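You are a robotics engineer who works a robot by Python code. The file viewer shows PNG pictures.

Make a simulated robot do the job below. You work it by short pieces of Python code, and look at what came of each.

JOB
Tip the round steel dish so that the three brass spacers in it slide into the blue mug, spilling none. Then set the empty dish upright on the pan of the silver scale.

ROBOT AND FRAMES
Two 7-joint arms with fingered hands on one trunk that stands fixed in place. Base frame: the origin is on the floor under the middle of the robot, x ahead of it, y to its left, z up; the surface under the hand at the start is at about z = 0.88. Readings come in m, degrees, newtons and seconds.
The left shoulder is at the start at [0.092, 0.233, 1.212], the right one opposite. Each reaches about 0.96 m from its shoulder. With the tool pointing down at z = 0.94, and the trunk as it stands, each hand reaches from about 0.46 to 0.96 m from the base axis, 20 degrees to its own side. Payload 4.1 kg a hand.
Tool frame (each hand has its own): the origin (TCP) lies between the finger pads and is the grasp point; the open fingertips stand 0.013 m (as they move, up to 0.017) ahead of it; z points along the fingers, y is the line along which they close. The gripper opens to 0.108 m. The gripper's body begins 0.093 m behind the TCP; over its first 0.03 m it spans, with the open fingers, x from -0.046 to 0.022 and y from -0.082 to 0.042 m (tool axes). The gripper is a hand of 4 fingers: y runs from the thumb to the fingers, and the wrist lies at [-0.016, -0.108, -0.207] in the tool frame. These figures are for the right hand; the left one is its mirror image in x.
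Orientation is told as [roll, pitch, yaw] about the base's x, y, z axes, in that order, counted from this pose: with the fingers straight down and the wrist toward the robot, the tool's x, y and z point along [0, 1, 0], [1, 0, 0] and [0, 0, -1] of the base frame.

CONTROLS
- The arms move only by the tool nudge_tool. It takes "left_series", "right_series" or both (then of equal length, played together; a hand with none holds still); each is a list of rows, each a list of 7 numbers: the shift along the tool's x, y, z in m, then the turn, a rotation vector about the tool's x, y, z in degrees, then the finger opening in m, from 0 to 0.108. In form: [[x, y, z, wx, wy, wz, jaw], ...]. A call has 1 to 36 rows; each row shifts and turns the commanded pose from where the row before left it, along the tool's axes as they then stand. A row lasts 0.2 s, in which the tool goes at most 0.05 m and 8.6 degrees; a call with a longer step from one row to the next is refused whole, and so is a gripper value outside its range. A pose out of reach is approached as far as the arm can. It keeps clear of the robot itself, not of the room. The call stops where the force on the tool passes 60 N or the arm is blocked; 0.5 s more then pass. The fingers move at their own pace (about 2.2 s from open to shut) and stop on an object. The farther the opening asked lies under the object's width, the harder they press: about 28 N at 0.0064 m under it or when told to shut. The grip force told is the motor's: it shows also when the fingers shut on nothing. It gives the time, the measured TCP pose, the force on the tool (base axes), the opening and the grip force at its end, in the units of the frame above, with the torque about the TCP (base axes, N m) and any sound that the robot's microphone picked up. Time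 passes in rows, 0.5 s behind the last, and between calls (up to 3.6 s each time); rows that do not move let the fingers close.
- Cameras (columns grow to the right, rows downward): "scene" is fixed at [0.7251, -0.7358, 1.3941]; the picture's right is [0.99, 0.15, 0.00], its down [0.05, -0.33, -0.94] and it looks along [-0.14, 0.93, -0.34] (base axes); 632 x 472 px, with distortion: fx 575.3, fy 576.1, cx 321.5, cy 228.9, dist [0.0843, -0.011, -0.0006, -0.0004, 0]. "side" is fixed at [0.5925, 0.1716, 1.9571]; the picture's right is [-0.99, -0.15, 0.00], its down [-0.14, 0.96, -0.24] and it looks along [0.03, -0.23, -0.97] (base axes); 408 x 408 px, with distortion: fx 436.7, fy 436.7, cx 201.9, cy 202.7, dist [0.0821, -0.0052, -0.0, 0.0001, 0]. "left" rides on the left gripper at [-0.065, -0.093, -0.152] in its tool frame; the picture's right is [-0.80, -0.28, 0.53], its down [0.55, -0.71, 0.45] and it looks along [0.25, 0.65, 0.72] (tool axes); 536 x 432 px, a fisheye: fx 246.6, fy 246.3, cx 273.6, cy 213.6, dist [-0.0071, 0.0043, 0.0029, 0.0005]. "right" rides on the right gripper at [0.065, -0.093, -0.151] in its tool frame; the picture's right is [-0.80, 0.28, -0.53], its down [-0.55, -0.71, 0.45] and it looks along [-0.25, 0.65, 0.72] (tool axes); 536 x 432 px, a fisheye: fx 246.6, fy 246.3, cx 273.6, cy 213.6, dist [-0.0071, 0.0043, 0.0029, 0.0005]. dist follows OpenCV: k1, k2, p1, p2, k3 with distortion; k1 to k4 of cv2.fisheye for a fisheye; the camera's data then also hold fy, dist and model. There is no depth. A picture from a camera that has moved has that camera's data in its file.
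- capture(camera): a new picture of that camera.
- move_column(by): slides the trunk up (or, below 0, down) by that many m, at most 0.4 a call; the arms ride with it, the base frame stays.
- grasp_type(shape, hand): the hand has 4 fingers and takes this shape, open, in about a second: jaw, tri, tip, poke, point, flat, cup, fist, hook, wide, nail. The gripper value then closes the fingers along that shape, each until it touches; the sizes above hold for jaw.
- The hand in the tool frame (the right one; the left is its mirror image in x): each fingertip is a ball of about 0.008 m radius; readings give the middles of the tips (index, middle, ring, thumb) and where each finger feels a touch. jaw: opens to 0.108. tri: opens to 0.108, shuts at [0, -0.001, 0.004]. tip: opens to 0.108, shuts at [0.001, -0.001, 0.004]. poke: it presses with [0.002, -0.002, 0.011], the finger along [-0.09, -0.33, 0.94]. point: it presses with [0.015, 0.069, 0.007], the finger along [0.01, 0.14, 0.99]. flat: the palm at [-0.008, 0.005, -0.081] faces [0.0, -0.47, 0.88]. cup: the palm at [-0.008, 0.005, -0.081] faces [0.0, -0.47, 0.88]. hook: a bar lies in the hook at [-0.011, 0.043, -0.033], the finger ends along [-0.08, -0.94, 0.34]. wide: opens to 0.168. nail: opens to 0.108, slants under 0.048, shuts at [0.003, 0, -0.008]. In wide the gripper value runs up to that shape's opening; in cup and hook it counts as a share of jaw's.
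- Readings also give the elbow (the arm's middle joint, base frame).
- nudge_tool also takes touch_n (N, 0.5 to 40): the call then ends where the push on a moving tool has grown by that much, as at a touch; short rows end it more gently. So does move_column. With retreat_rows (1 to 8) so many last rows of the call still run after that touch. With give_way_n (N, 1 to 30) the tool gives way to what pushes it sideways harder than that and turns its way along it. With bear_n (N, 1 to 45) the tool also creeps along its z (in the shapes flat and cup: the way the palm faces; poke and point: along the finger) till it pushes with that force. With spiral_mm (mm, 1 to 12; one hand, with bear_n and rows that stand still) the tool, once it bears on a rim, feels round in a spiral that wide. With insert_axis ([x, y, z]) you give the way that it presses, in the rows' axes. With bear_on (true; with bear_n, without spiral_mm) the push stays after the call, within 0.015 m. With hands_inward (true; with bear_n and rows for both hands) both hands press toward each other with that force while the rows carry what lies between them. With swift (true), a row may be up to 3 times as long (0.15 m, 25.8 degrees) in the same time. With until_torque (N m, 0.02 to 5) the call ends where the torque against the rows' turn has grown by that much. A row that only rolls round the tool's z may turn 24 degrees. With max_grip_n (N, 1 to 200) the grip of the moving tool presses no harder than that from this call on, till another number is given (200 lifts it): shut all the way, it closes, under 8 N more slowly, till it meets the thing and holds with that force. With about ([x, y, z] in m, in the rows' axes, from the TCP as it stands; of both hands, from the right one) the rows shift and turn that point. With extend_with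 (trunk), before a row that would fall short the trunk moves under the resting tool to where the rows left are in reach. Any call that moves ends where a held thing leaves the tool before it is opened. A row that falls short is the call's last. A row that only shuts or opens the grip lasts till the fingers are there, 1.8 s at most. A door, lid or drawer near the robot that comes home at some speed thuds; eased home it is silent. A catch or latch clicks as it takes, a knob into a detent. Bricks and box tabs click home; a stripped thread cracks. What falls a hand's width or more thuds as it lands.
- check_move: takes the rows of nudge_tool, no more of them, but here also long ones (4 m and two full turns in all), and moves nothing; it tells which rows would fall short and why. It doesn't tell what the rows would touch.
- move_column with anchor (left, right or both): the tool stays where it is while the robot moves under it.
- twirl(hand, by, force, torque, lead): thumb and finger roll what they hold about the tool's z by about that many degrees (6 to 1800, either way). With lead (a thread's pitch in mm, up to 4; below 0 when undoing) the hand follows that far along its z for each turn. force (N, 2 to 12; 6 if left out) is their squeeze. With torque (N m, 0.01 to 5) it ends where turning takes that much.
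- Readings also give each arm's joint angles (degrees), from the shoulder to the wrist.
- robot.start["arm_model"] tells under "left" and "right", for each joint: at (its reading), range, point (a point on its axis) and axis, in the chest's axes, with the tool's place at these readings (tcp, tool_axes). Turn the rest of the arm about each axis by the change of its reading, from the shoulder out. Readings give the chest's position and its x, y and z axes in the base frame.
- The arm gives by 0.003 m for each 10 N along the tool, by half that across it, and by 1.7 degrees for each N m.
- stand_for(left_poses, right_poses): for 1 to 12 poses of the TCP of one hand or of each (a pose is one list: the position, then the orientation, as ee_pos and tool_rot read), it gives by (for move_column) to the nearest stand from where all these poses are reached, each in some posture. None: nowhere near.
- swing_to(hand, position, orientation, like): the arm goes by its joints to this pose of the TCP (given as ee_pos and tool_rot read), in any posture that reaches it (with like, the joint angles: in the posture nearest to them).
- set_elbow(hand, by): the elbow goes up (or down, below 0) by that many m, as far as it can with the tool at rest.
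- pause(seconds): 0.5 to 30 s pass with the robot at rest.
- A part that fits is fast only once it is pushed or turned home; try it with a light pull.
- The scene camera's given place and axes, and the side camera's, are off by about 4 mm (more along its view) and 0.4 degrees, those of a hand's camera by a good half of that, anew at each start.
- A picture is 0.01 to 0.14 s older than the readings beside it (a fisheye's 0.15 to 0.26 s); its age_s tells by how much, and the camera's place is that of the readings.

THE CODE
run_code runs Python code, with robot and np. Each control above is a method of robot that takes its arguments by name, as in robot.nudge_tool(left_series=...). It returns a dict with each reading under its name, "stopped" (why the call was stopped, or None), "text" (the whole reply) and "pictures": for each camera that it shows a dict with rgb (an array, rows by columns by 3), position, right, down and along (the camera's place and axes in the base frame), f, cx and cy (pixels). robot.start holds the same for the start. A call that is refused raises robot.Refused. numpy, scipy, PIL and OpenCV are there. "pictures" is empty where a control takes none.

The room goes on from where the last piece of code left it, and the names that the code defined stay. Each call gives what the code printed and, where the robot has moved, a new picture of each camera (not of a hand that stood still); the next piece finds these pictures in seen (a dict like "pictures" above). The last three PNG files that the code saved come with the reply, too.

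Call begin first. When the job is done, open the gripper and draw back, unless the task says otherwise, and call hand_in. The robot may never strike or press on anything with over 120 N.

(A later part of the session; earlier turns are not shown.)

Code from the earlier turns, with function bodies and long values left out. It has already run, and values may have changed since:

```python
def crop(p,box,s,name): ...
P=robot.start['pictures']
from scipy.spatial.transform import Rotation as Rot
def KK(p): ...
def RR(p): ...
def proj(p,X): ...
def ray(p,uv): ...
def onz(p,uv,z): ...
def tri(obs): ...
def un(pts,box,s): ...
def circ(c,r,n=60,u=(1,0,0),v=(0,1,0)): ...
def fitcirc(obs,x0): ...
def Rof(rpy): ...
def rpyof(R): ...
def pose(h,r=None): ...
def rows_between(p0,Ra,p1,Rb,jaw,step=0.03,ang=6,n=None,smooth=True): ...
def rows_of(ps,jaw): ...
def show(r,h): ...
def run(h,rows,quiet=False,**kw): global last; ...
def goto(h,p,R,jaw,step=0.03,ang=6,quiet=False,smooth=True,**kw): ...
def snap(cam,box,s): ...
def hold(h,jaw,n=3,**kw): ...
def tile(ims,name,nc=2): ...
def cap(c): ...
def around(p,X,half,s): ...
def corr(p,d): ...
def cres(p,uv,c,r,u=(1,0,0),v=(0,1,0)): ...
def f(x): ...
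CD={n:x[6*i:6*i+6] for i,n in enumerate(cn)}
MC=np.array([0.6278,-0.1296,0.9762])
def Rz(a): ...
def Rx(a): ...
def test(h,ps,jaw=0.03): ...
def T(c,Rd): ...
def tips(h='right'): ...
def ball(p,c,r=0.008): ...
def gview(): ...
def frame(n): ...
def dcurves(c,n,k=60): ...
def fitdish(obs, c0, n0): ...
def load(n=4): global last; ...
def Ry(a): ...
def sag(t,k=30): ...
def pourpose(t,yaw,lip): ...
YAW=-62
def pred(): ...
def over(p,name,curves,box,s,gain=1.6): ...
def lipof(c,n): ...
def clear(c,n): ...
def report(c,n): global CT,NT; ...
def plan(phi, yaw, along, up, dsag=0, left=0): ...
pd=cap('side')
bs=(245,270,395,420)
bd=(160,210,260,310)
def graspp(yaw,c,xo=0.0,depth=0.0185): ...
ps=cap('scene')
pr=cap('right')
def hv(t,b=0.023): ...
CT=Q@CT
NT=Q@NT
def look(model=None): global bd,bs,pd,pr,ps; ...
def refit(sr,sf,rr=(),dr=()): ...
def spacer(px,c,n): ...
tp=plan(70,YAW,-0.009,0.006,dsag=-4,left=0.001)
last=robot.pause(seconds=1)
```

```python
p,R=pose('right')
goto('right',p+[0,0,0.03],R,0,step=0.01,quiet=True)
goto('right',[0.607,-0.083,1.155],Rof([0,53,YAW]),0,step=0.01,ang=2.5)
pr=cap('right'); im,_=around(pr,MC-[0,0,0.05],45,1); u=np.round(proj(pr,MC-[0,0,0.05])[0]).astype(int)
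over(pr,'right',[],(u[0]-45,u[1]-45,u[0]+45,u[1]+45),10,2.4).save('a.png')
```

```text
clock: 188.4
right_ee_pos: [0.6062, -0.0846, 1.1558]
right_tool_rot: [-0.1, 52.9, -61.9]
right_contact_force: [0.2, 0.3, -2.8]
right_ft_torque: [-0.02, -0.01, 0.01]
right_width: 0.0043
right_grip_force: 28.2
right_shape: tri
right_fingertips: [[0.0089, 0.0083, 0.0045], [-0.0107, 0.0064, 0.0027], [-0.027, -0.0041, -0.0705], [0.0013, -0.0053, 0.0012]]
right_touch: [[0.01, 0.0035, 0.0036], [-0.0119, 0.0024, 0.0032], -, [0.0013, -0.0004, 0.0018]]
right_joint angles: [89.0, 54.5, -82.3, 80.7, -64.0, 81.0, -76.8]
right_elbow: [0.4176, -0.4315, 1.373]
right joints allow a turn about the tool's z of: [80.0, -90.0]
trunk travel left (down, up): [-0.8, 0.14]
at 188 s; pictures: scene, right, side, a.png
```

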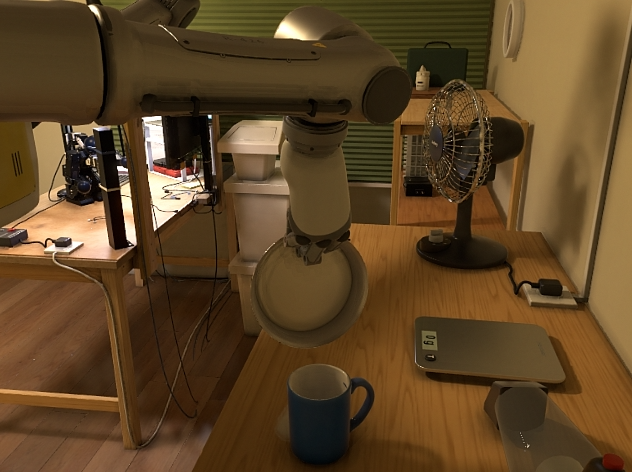

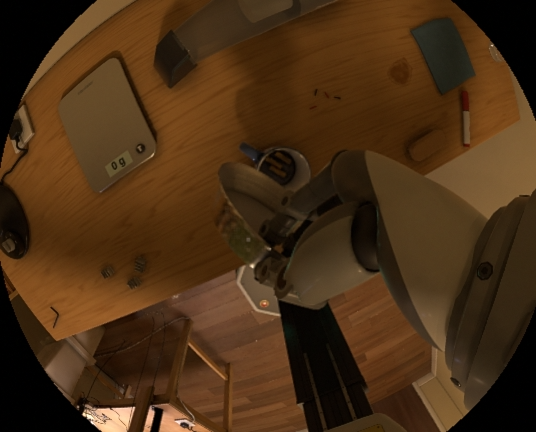

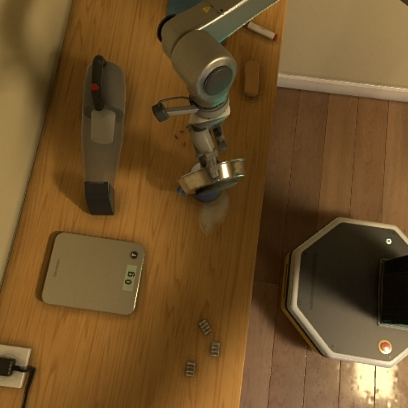

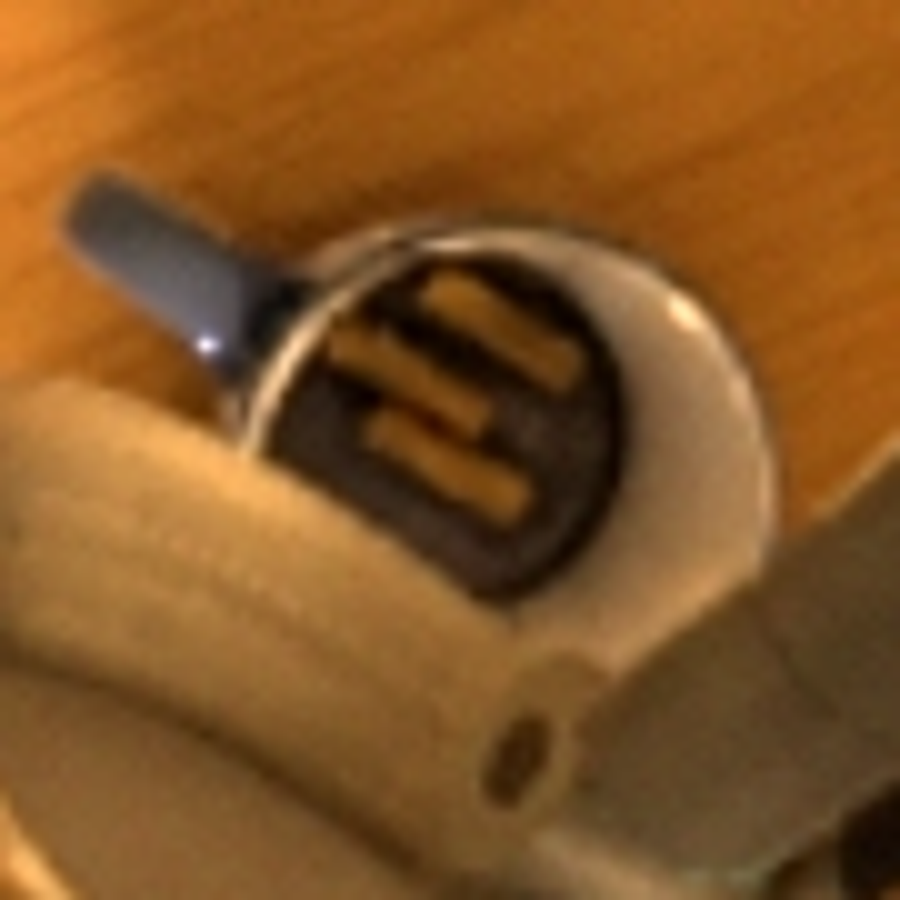

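```python
w1=(np.array([0.60,0.08,1.13]),Rof([0,-8,-45])); w2=(np.array([0.64,0.11,1.03]),Rof([0,-30,5])); w3=(np.array([0.80,0.12,1.0]),Rof([0,-35,5])); w4=(np.array([0.80,0.12,0.925]),Rof([0,-20,5]))
print(test('right',[w1,w2,w3,w4],0))
goto('right',*w1,0,step=0.014,ang=3.5)
Q=Rot.from_rotvec([np.radians(17),0,0]).as_matrix(); CT=Q@CT; NT=Q@NT
look()
```

```text
every row is in reach
right fingertips at the last pose, as now bent (base frame): [[0.808, 0.13, 0.924], [0.808, 0.11, 0.924], [0.774, 0.091, 0.99], [0.795, 0.122, 0.922]]
clock: 194.3
right_ee_pos: [0.6004, 0.0816, 1.1278]
right_tool_rot: [0.1, -8.1, -44.8]
right_contact_force: [0.0, 0.6, -2.0]
right_ft_torque: [0.11, 0.1, 0.02]
right_width: 0.005
right_grip_force: 27.2
right_shape: tri
right_fingertips: [[0.0097, 0.0086, 0.0035], [-0.0105, 0.0087, 0.004], [-0.027, -0.0041, -0.0705], [0.0013, -0.0053, 0.0012]]
right_touch: [[0.0107, 0.0052, 0.002], [-0.0126, 0.0026, 0.0014], -, [0.0008, 0.0008, 0.0031]]
right_joint angles: [116.2, 14.2, -100.7, 76.9, -95.6, 93.8, -53.6]
right_elbow: [0.4319, -0.1339, 1.4624]
right joints allow a turn about the tool's z of: [270.0, -100.0]
trunk travel left (down, up): [-0.8, 0.14]
at 194 s; pictures: scene, right, side, a.png, b.png, c.png
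```

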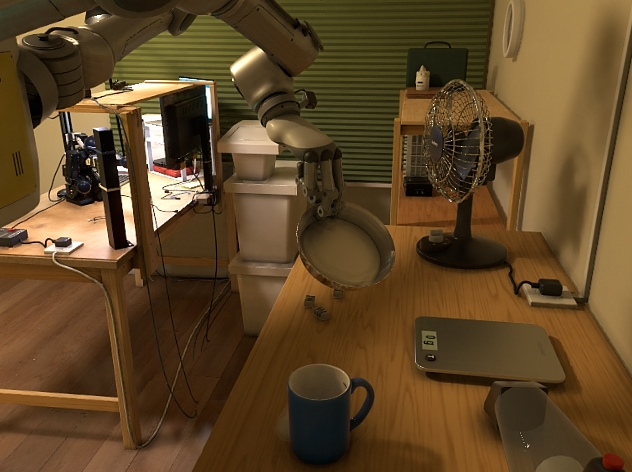

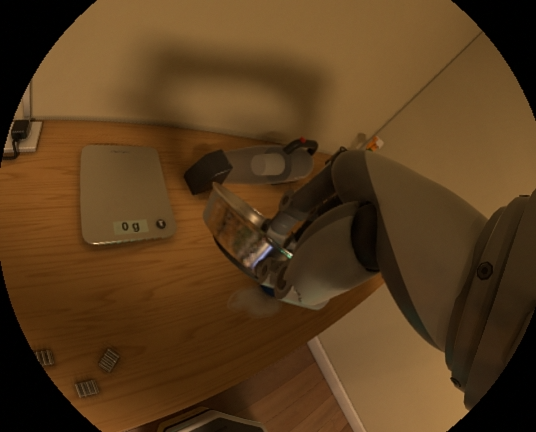

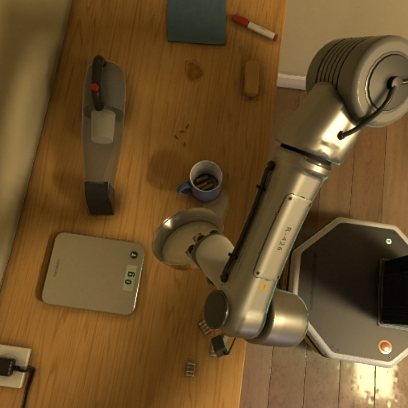

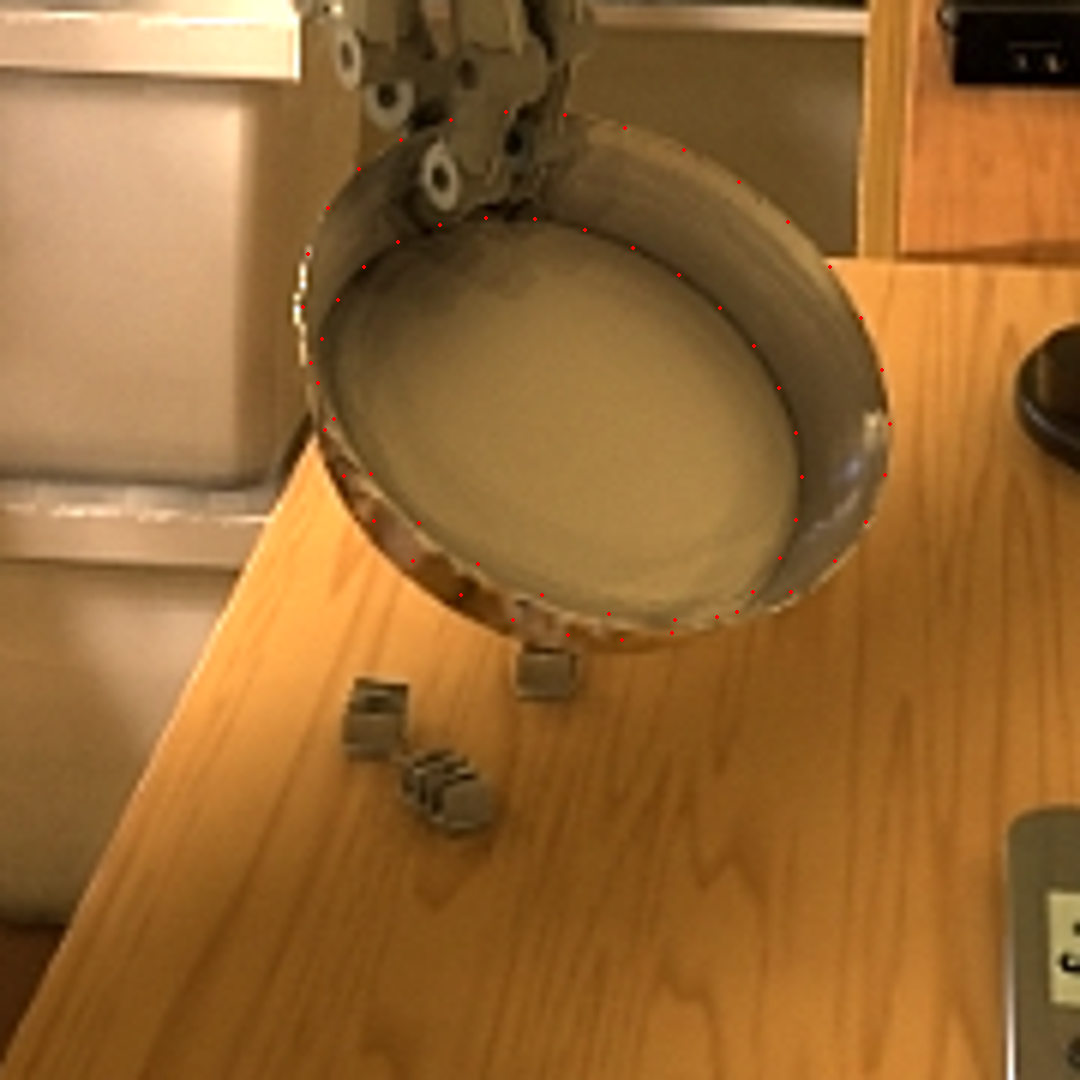

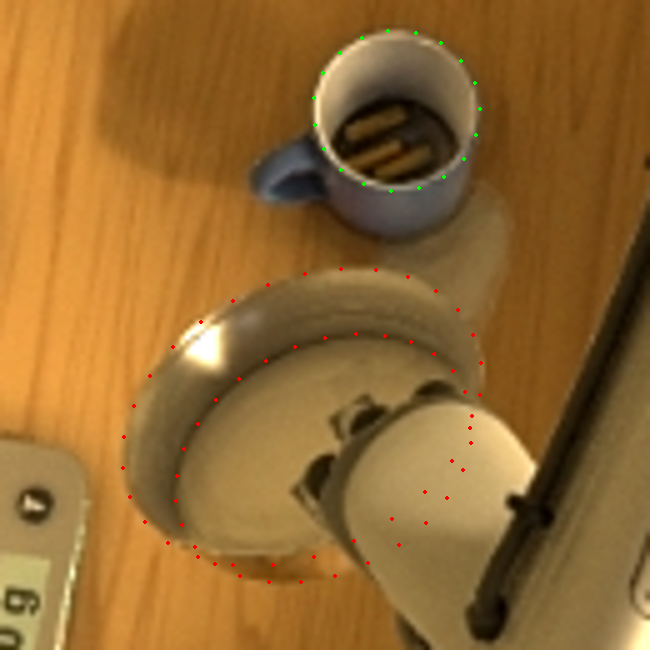

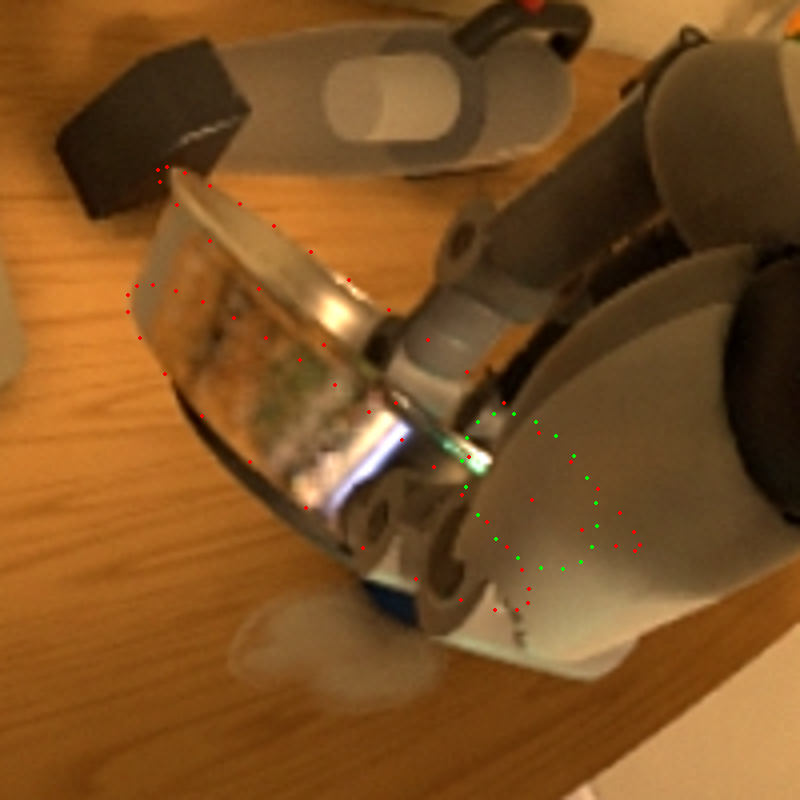

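```python
goto('right',[0.66,0.11,1.06],Rof([0,-28,5]),0,step=0.014,ang=3.5,quiet=True); print(last['stopped'],last['right_touch'],last['right_joint angles'])
if not last['stopped']: goto('right',[0.80,0.12,0.995],Rof([0,-34,5]),0,step=0.014,ang=3)
def look2():
    global ps,pd,pr,bs,bd
    c,n=pred(); ps=cap('scene'); pd=cap('side'); pr=cap('right')
    cv=[(k,'red') for k in dcurves(c,n,30)]
    bs=(400,240,580,400); bd=(30,215,170,335)
    over(ps,'scene',cv,bs,6).save('a.png'); over(pd,'side',cv,bd,5).save('b.png'); over(pr,'right',cv,(170,140,370,340),4,1.8).save('c.png')
look2()
```

```text
None [[0.0128, 0.0006, -0.0001], [-0.009, 0.0044, 0.002], None, [0.0016, -0.0027, 0.0038]] [114.9, 14.4, -113.0, 95.5, -139.3, 68.4, -53.0]
clock: 203.5
right_ee_pos: [0.8008, 0.122, 0.9937]
right_tool_rot: [0.2, -33.9, 5.5]
right_contact_force: [-0.6, 0.3, -2.7]
right_ft_torque: [0.0, 0.22, 0.01]
right_width: 0.0053
right_grip_force: 27.5
right_shape: tri
right_fingertips: [[0.0073, 0.0093, 0.0035], [-0.0058, 0.0083, 0.0029], [-0.027, -0.0041, -0.0705], [0.0022, -0.0046, 0.0014]]
right_touch: [[0.0074, 0.0068, -0.0023], [-0.0058, 0.0046, -0.0004], -, [0.0009, -0.0012, 0.0043]]
right_joint angles: [100.7, 5.9, -117.1, 62.4, -150.1, 53.0, -59.0]
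right_elbow: [0.4557, -0.1169, 1.3398]
right joints allow a turn about the tool's z of: [70.0, -110.0]
trunk travel left (down, up): [-0.8, 0.14]
at 203 s; pictures: scene, right, side, a.png, b.png, c.png
```

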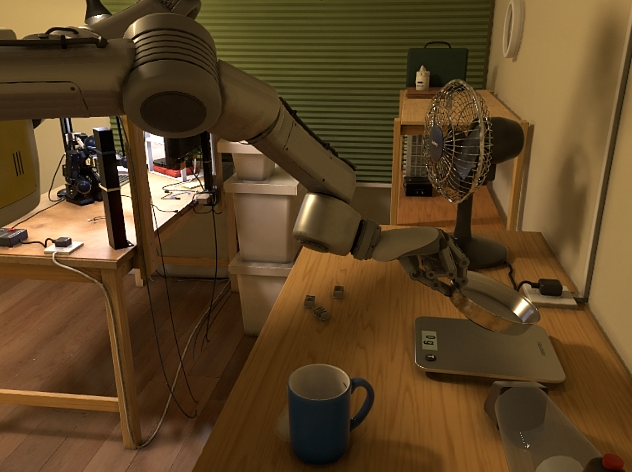

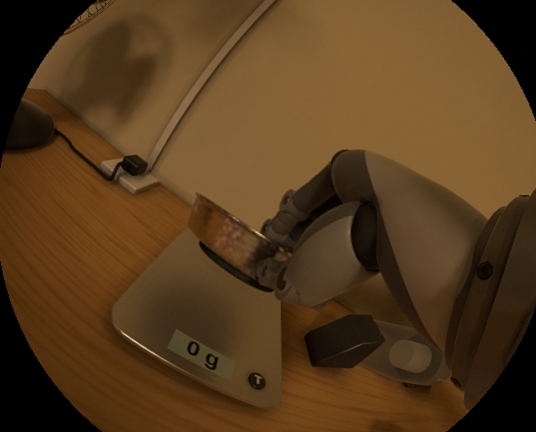

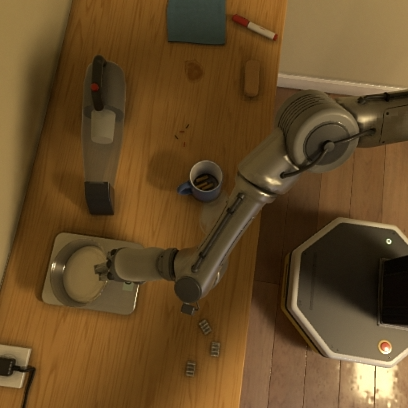

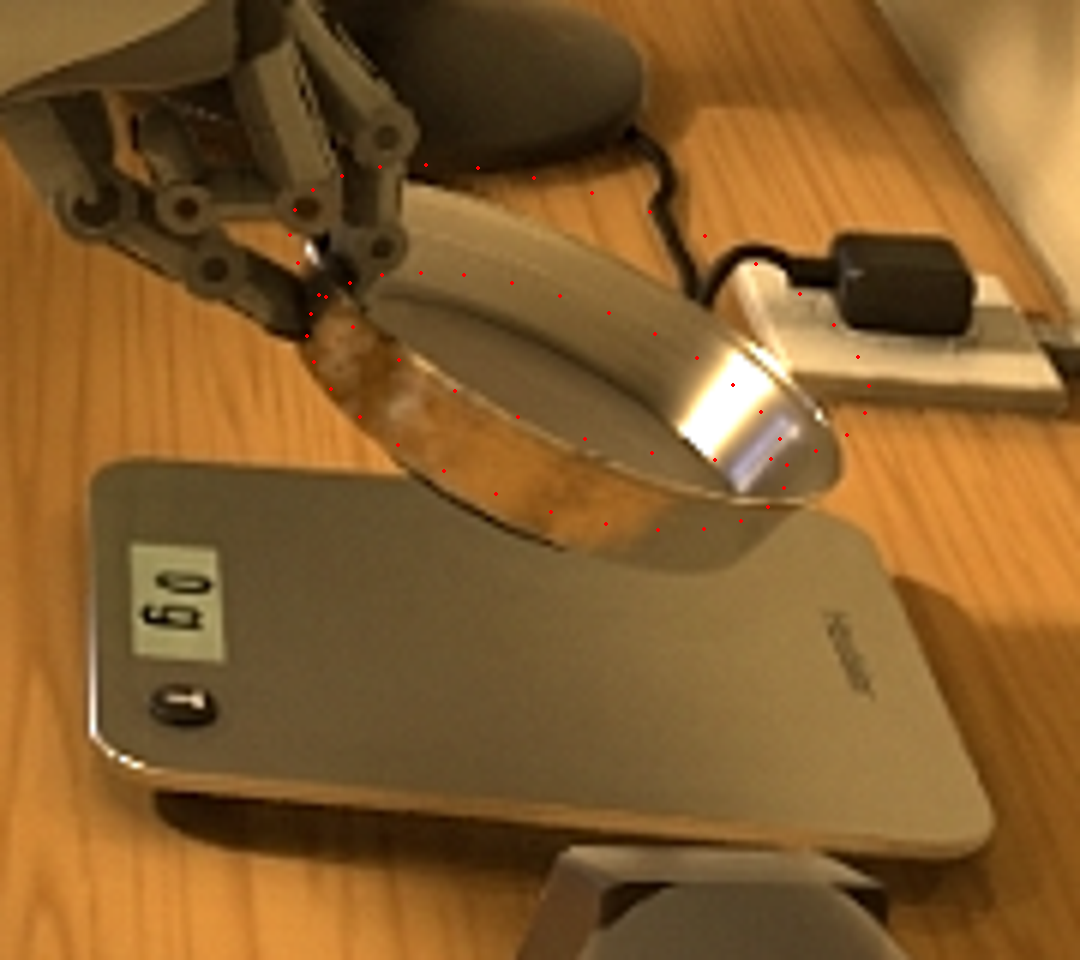

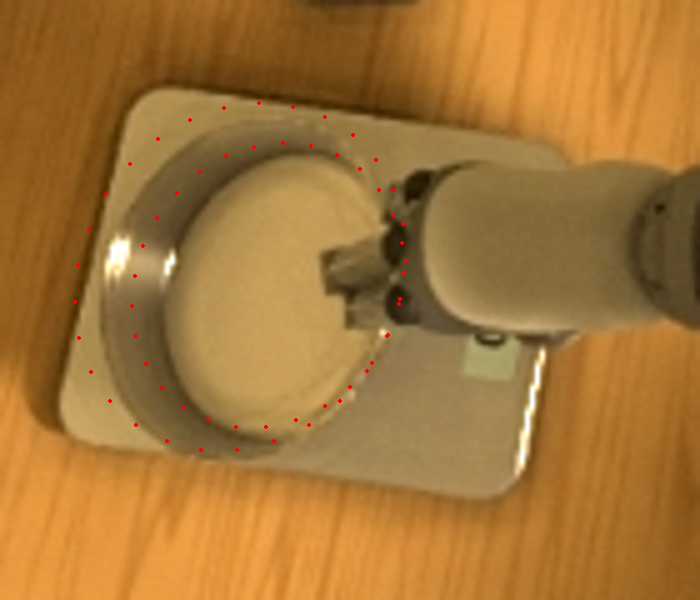

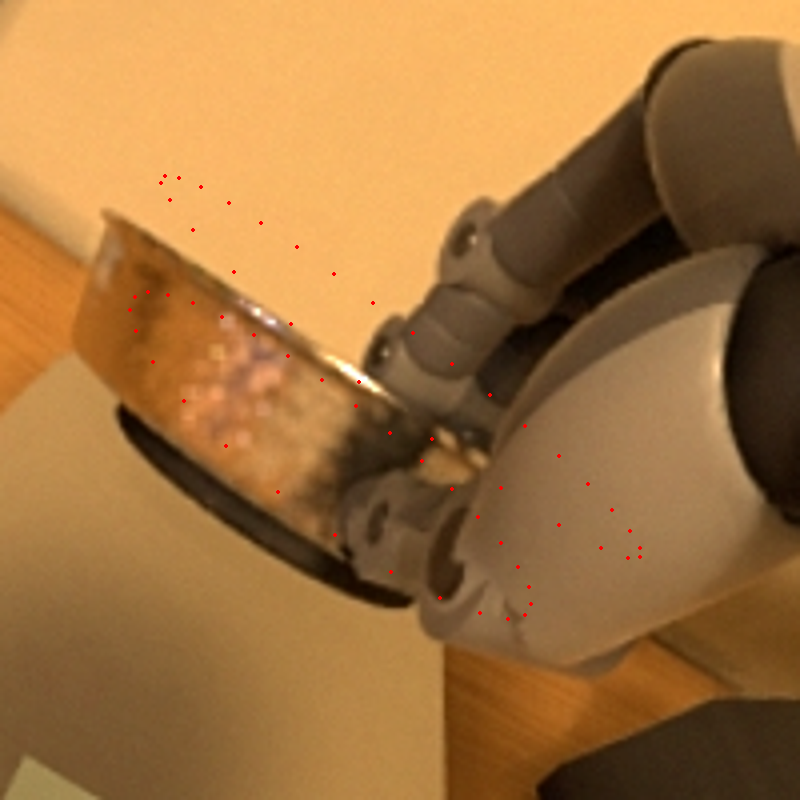

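```python
c,n=refit([(420,183),(540,222),(650,282),(760,355),(820,412),(845,465),(790,502),(700,497),(570,455),(450,385),(380,325)],[(420,294),(540,332),(640,395),(720,468)],[(110,212),(200,270),(270,318),(350,378)],[(101,300),(130,205),(200,138),(280,117),(350,145),(130,410),(220,460),(300,438),(360,380)])
p,R=pose('right'); print(p,R@CT)
print(onz(corr(pd,CD['side']),un([(140,85),(580,150),(510,500),(52,435)],bd,5),0.9004))
```

```text
fit [0.8691 0.1304 0.9858] [ 0.3441 -0.0022  0.9389] tilt 20.125239756103486 res [ 0.2 -0.2 -1.  -0.5  0.2  0.7 -0.7  0.   0.7  0.1 -0.9 -0.   0.9  0.4  0.4 -2.  -0.1  0.4 -0.5 -0.3  0.1 -0.3 -0.   0.4 -0.6 -0.4 -0.2  0.1]
tool [0.0017 0.0527 0.045 ] [-0.0331  0.8078 -0.5886] sag 33.9 depth 0.0160 radial 0.0674 heading -0.4
lip - mug (along, left, up) [ 0.3094  0.2616 -0.016 ] clear (np.float64(0.24710101030460888), np.float64(0.9270655972829572))
[0.8008 0.122  0.9937] [ 0.0683  0.0084 -0.0079]
[[0.9637 0.0408 0.9004]
 [0.7489 0.041  0.9004]
 [0.7512 0.2055 0.9004]
 [0.9652 0.2065 0.9004]]
at 203 s; pictures: none, as the robot has not moved
```

```python
def hv(t): t=np.radians(t); return 0.114*np.cos(t)-0.026*np.sin(t),0.114*np.sin(t)+0.026*np.cos(t)
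foot=np.array([0.797+0.114,0.1155,0.9004])
at=lambda t: foot+np.array([-hv(t)[0],0,hv(t)[1]])
goto('right',at(20)+[0,0,0.008],Rof([0,-34,5]),0,step=0.006,quiet=True,touch_n=5); print(last['stopped'],pose('right')[0])
p,R=pose('right')
seq=[(p,R)]+[(p+(at(20)-p)*k,R) for k in (0.25,0.5,0.75,1)]+[(at(t),Rof([0,-34+14*(20-t)/17,5])) for t in np.linspace(20,3,13)[1:]]
run('right',rows_of(seq,0),touch_n=7)
load(2)
ps=cap('scene'); pr=cap('right'); pd=cap('side')
over(ps,'scene',[],(400,260,580,400),6).save('a.png'); over(pd,'side',[],bd,5).save('b.png'); over(pr,'right',[],(120,120,370,380),4,1.8).save('c.png')
```

```text
None [0.8126 0.1149 0.9726]
clock: 209.2
right_ee_pos: [0.7989, 0.1146, 0.9351]
right_tool_rot: [0.1, -20.0, 5.0]
right_contact_force: [0.7, -0.4, -1.3]
right_ft_torque: [0.07, -0.03, -0.01]
right_width: 0.0036
right_grip_force: 28.2
right_shape: tri
right_fingertips: [[0.0083, 0.0063, 0.0032], [-0.0084, 0.0049, 0.002], [-0.027, -0.0041, -0.0705], [0.0009, -0.0067, 0.0021]]
right_touch: [[0.0082, 0.0034, 0.0036], [-0.0084, 0.0004, 0.0018], -, [-0.0002, -0.0009, 0.0021]]
right_joint angles: [94.7, 5.2, -114.8, 49.4, -132.2, 40.6, -80.0]
right_elbow: [0.4596, -0.1255, 1.299]
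right joints allow a turn about the tool's z of: [40.0, -40.0]
trunk travel left (down, up): [-0.8, 0.14]
F [-0.095  0.13  -0.71 ] M [ 0.06  -0.01   0.005]
at 210 s; pictures: scene, right, side, a.png, b.png, c.png
```

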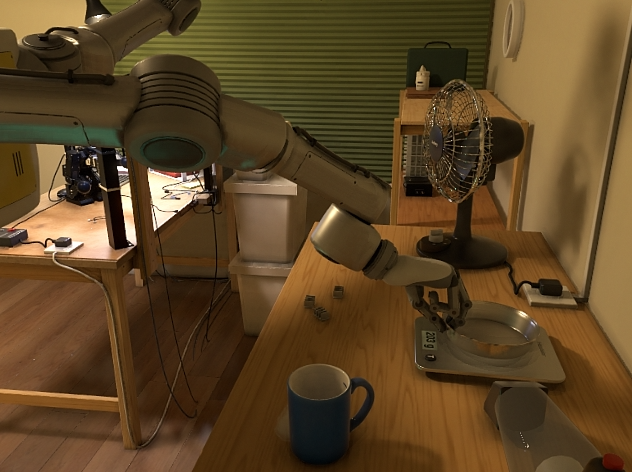

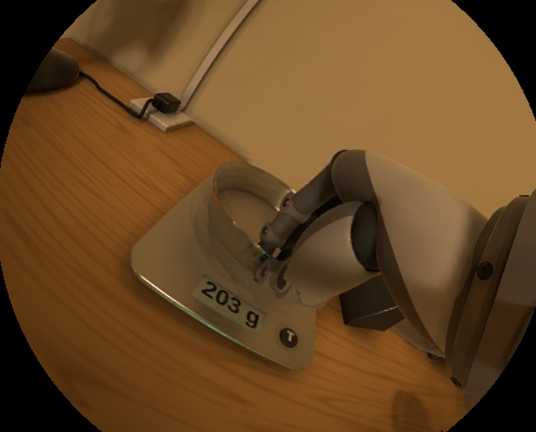

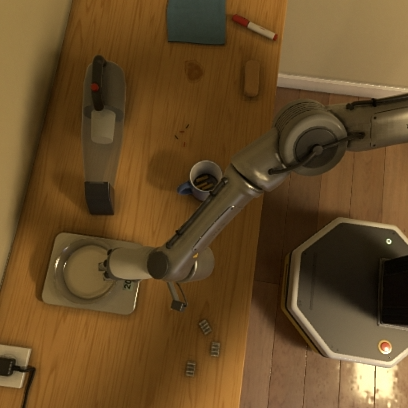

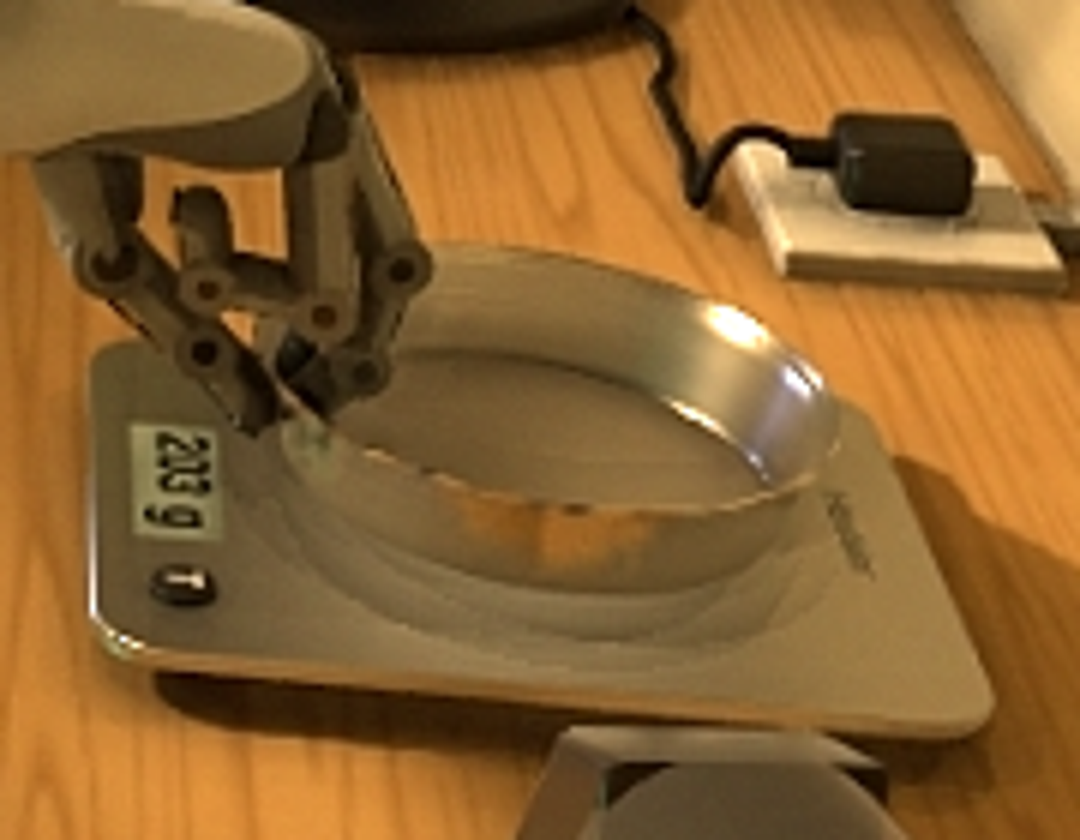

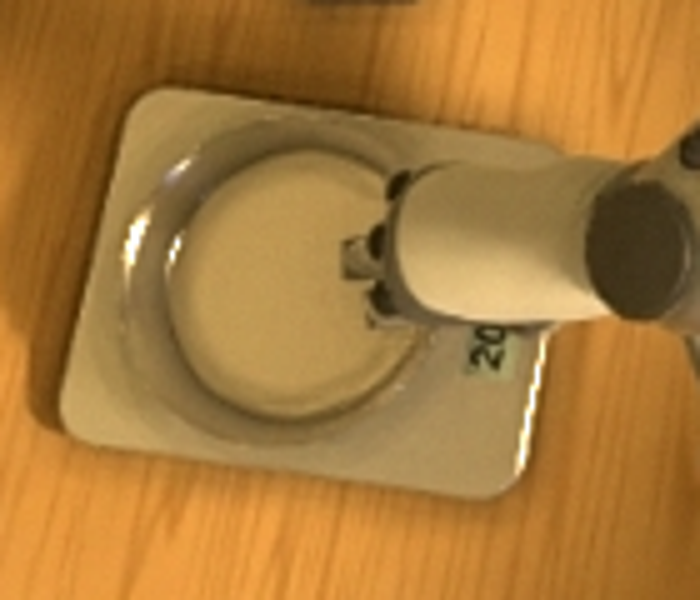

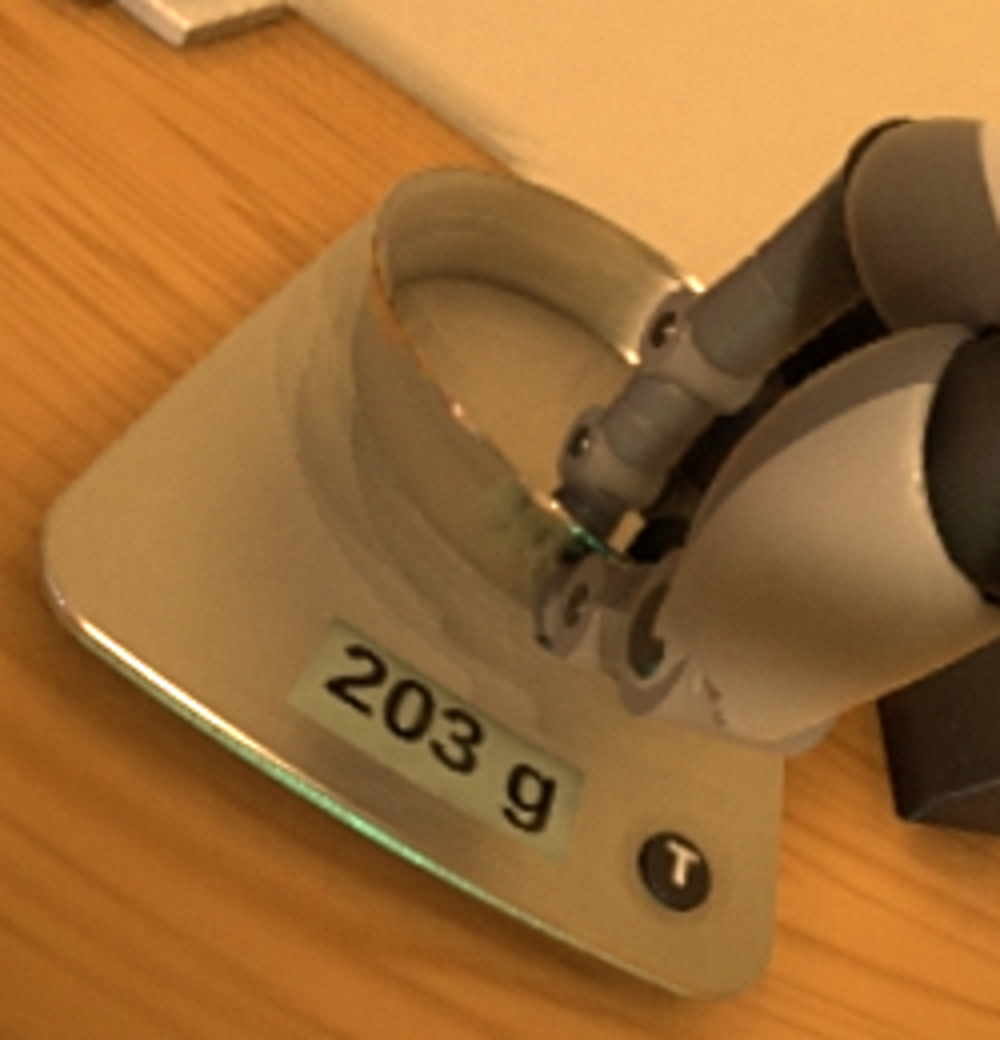

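```python
p,R=pose('right')
goto('right',p+[0,0,-0.0085],R,0,step=0.0015,smooth=False,touch_n=2.5,quiet=True); print(last['stopped'],pose('right')[0]); load(2)
a=over(cap('right'),'right',[],(120,120,370,380),2,1.8)
run('right',[[0,0,0,0,0,0,j] for j in (0.004,0.008,0.012,0.018,0.024,0.028,0.028)],quiet=True); print(last['right_width'],last['right_contact_force'],last.get('right_touch'))
b=over(cap('right'),'right',[],(120,120,370,380),2,1.8)
tile([a,b],'a.png')
p,R=pose('right')
goto('right',p-0.045*R[:,2],R,0.028,step=0.01,touch_n=3)
```

```text
stopped in row 6 (right hand): the force on the tool changed by as much as was asked; the commanded pose now lies on the row's line, as far along as the tool got [0.7978 0.1159 0.927 ]
F [-1.07  -1.015 -0.61 ] M [ 0.02  -0.04  -0.065]
0.0276 [0.3, -0.1, -0.6] None
clock: 218.4
right_ee_pos: [0.7824, 0.1131, 0.9714]
right_tool_rot: [0.1, -20.0, 5.2]
right_contact_force: [0.2, -0.2, -0.8]
right_ft_torque: [0.02, 0.03, 0.02]
right_width: 0.0276
right_grip_force: 0.0
right_shape: tri
right_fingertips: [[0.0101, 0.0212, 0.0046], [-0.0103, 0.0218, 0.0034], [-0.0266, -0.0081, -0.061], [-0.0005, -0.0228, 0.0036]]
right_joint angles: [99.8, 9.0, -114.2, 58.8, -131.7, 44.3, -77.1]
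right_elbow: [0.4645, -0.1394, 1.3394]
right joints allow a turn about the tool's z of: [60.0, -100.0]
trunk travel left (down, up): [-0.8, 0.14]
at 218 s; pictures: scene, right, side, a.png
```

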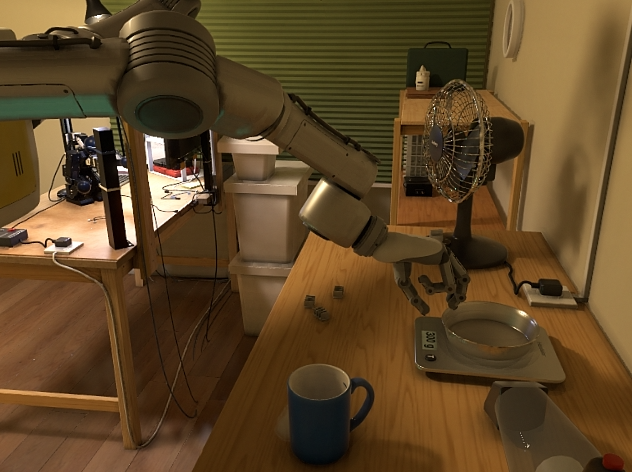

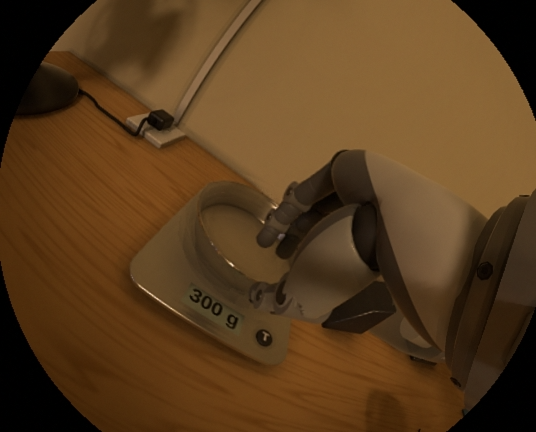

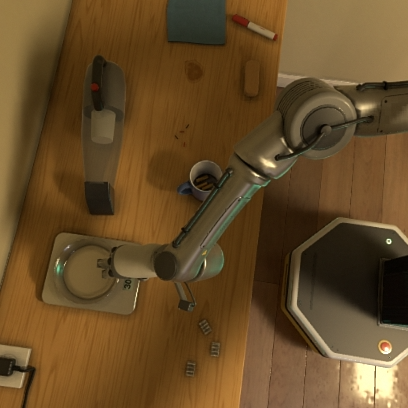

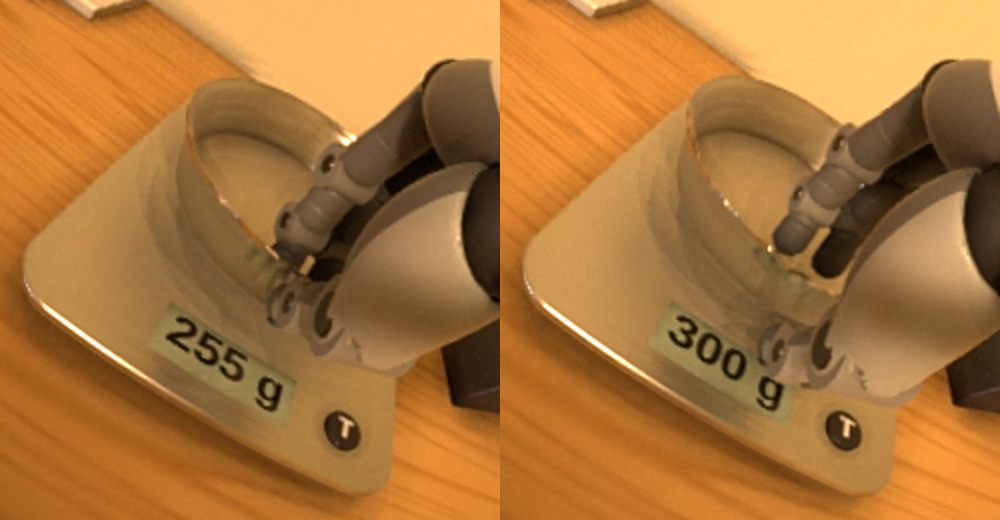

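```python
goto('right',[0.73,0.08,1.12],Rof([0,-10,5]),0.028,quiet=True)
goto('right',[0.70,-0.20,1.16],Rof([0,0,0]),0.108,quiet=True)
pm=cap('right'); u=np.round(proj(pm,MC-[0,0,0.05])[0]).astype(int)
over(pm,'right',[],(u[0]-45,u[1]-45,u[0]+45,u[1]+45),7,2.4).save('a.png')
goto('right',[0.52,-0.28,1.32],Rof([0,0,0]),0.108)
last=robot.pause(seconds=2)
ps=cap('scene'); pd=cap('side')
tile([over(P['side'],'side',[],(0,0,300,408),2,1.2),over(pd,'side',[],(0,0,300,408),2,1.2)],'b.png')
tile([over(P['scene'],'scene',[],(250,200,632,472),2,1.2),over(ps,'scene',[],(250,200,632,472),2,1.2)],'c.png')
```

```text
clock: 227.4
right_ee_pos: [0.5202, -0.2795, 1.3197]
right_tool_rot: [-0.1, 0.1, 0.1]
right_contact_force: [0.9, 0.7, -0.3]
right_ft_torque: [0.02, -0.04, -0.01]
right_width: 0.104
right_grip_force: 0.1
right_shape: tri
right_fingertips: [[0.01, 0.061, 0.0035], [-0.0087, 0.062, 0.004], [-0.0266, -0.0081, -0.061], [-0.0075, -0.0609, 0.0018]]
right_joint angles: [133.7, 91.1, -109.4, 114.4, -83.5, 67.7, -132.2]
right_elbow: [0.1875, -0.5457, 1.5152]
right joints allow a turn about the tool's z of: [320.0, -20.0]
trunk travel left (down, up): [-0.8, 0.14]
at 229 s; pictures: scene, right, side, a.png, b.png, c.png
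```

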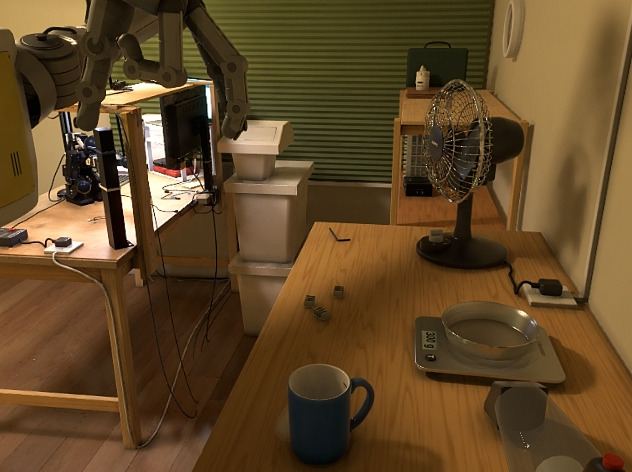

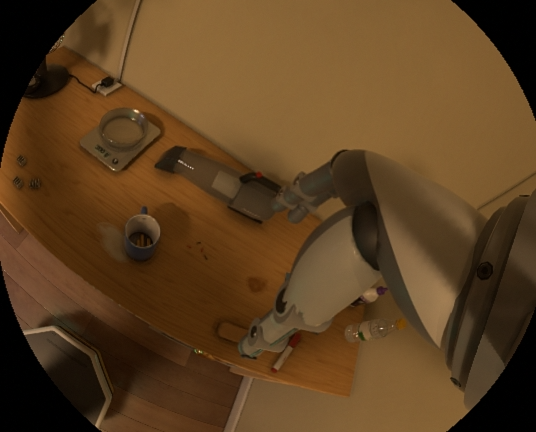

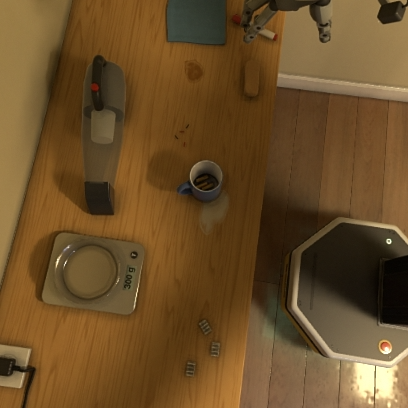

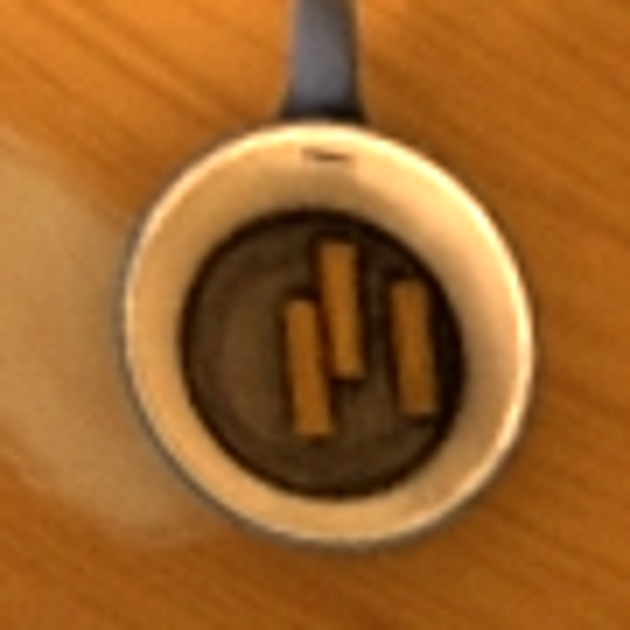

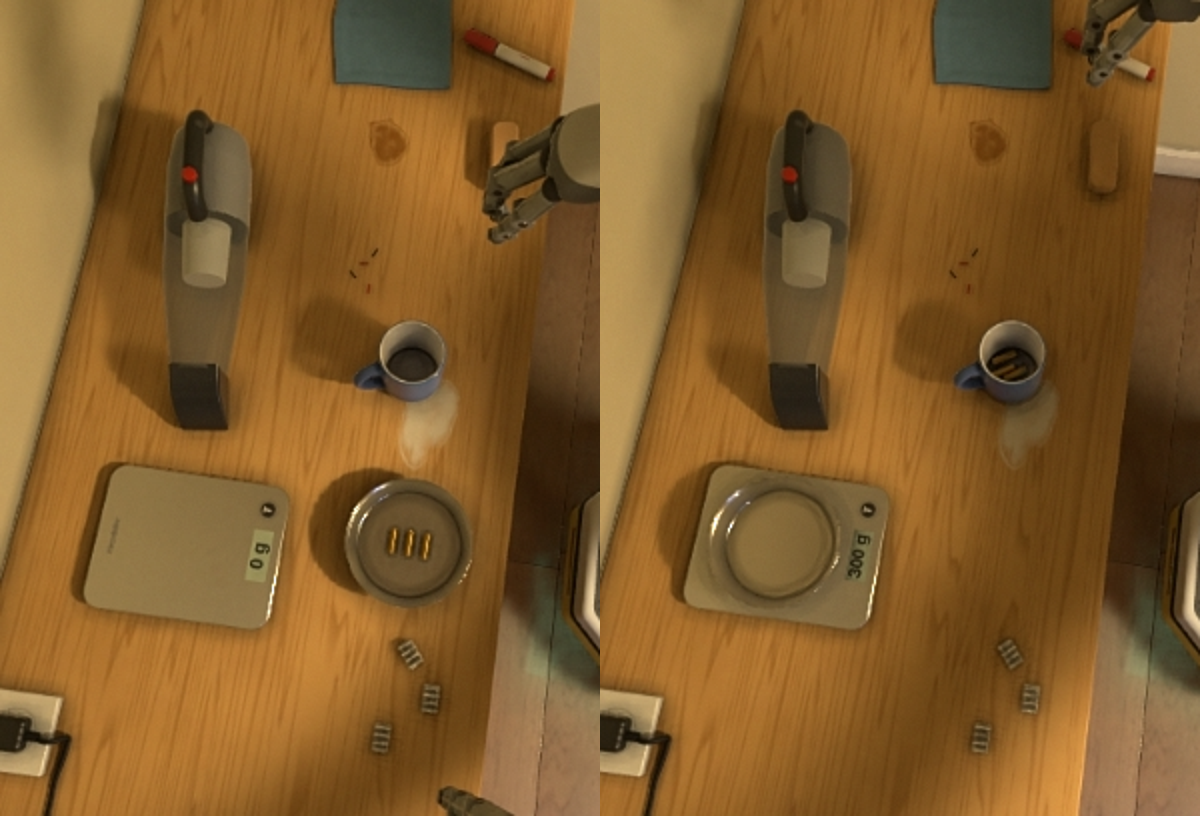

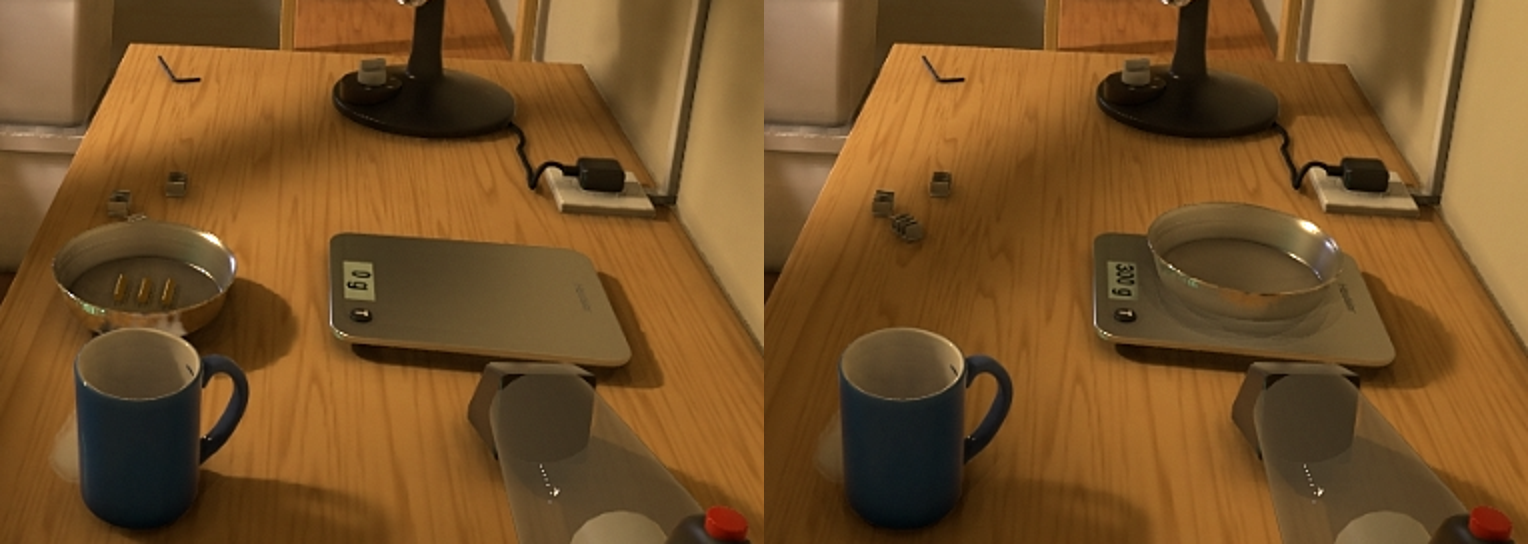

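Request:
hand_in()

```text
Handed in.
```

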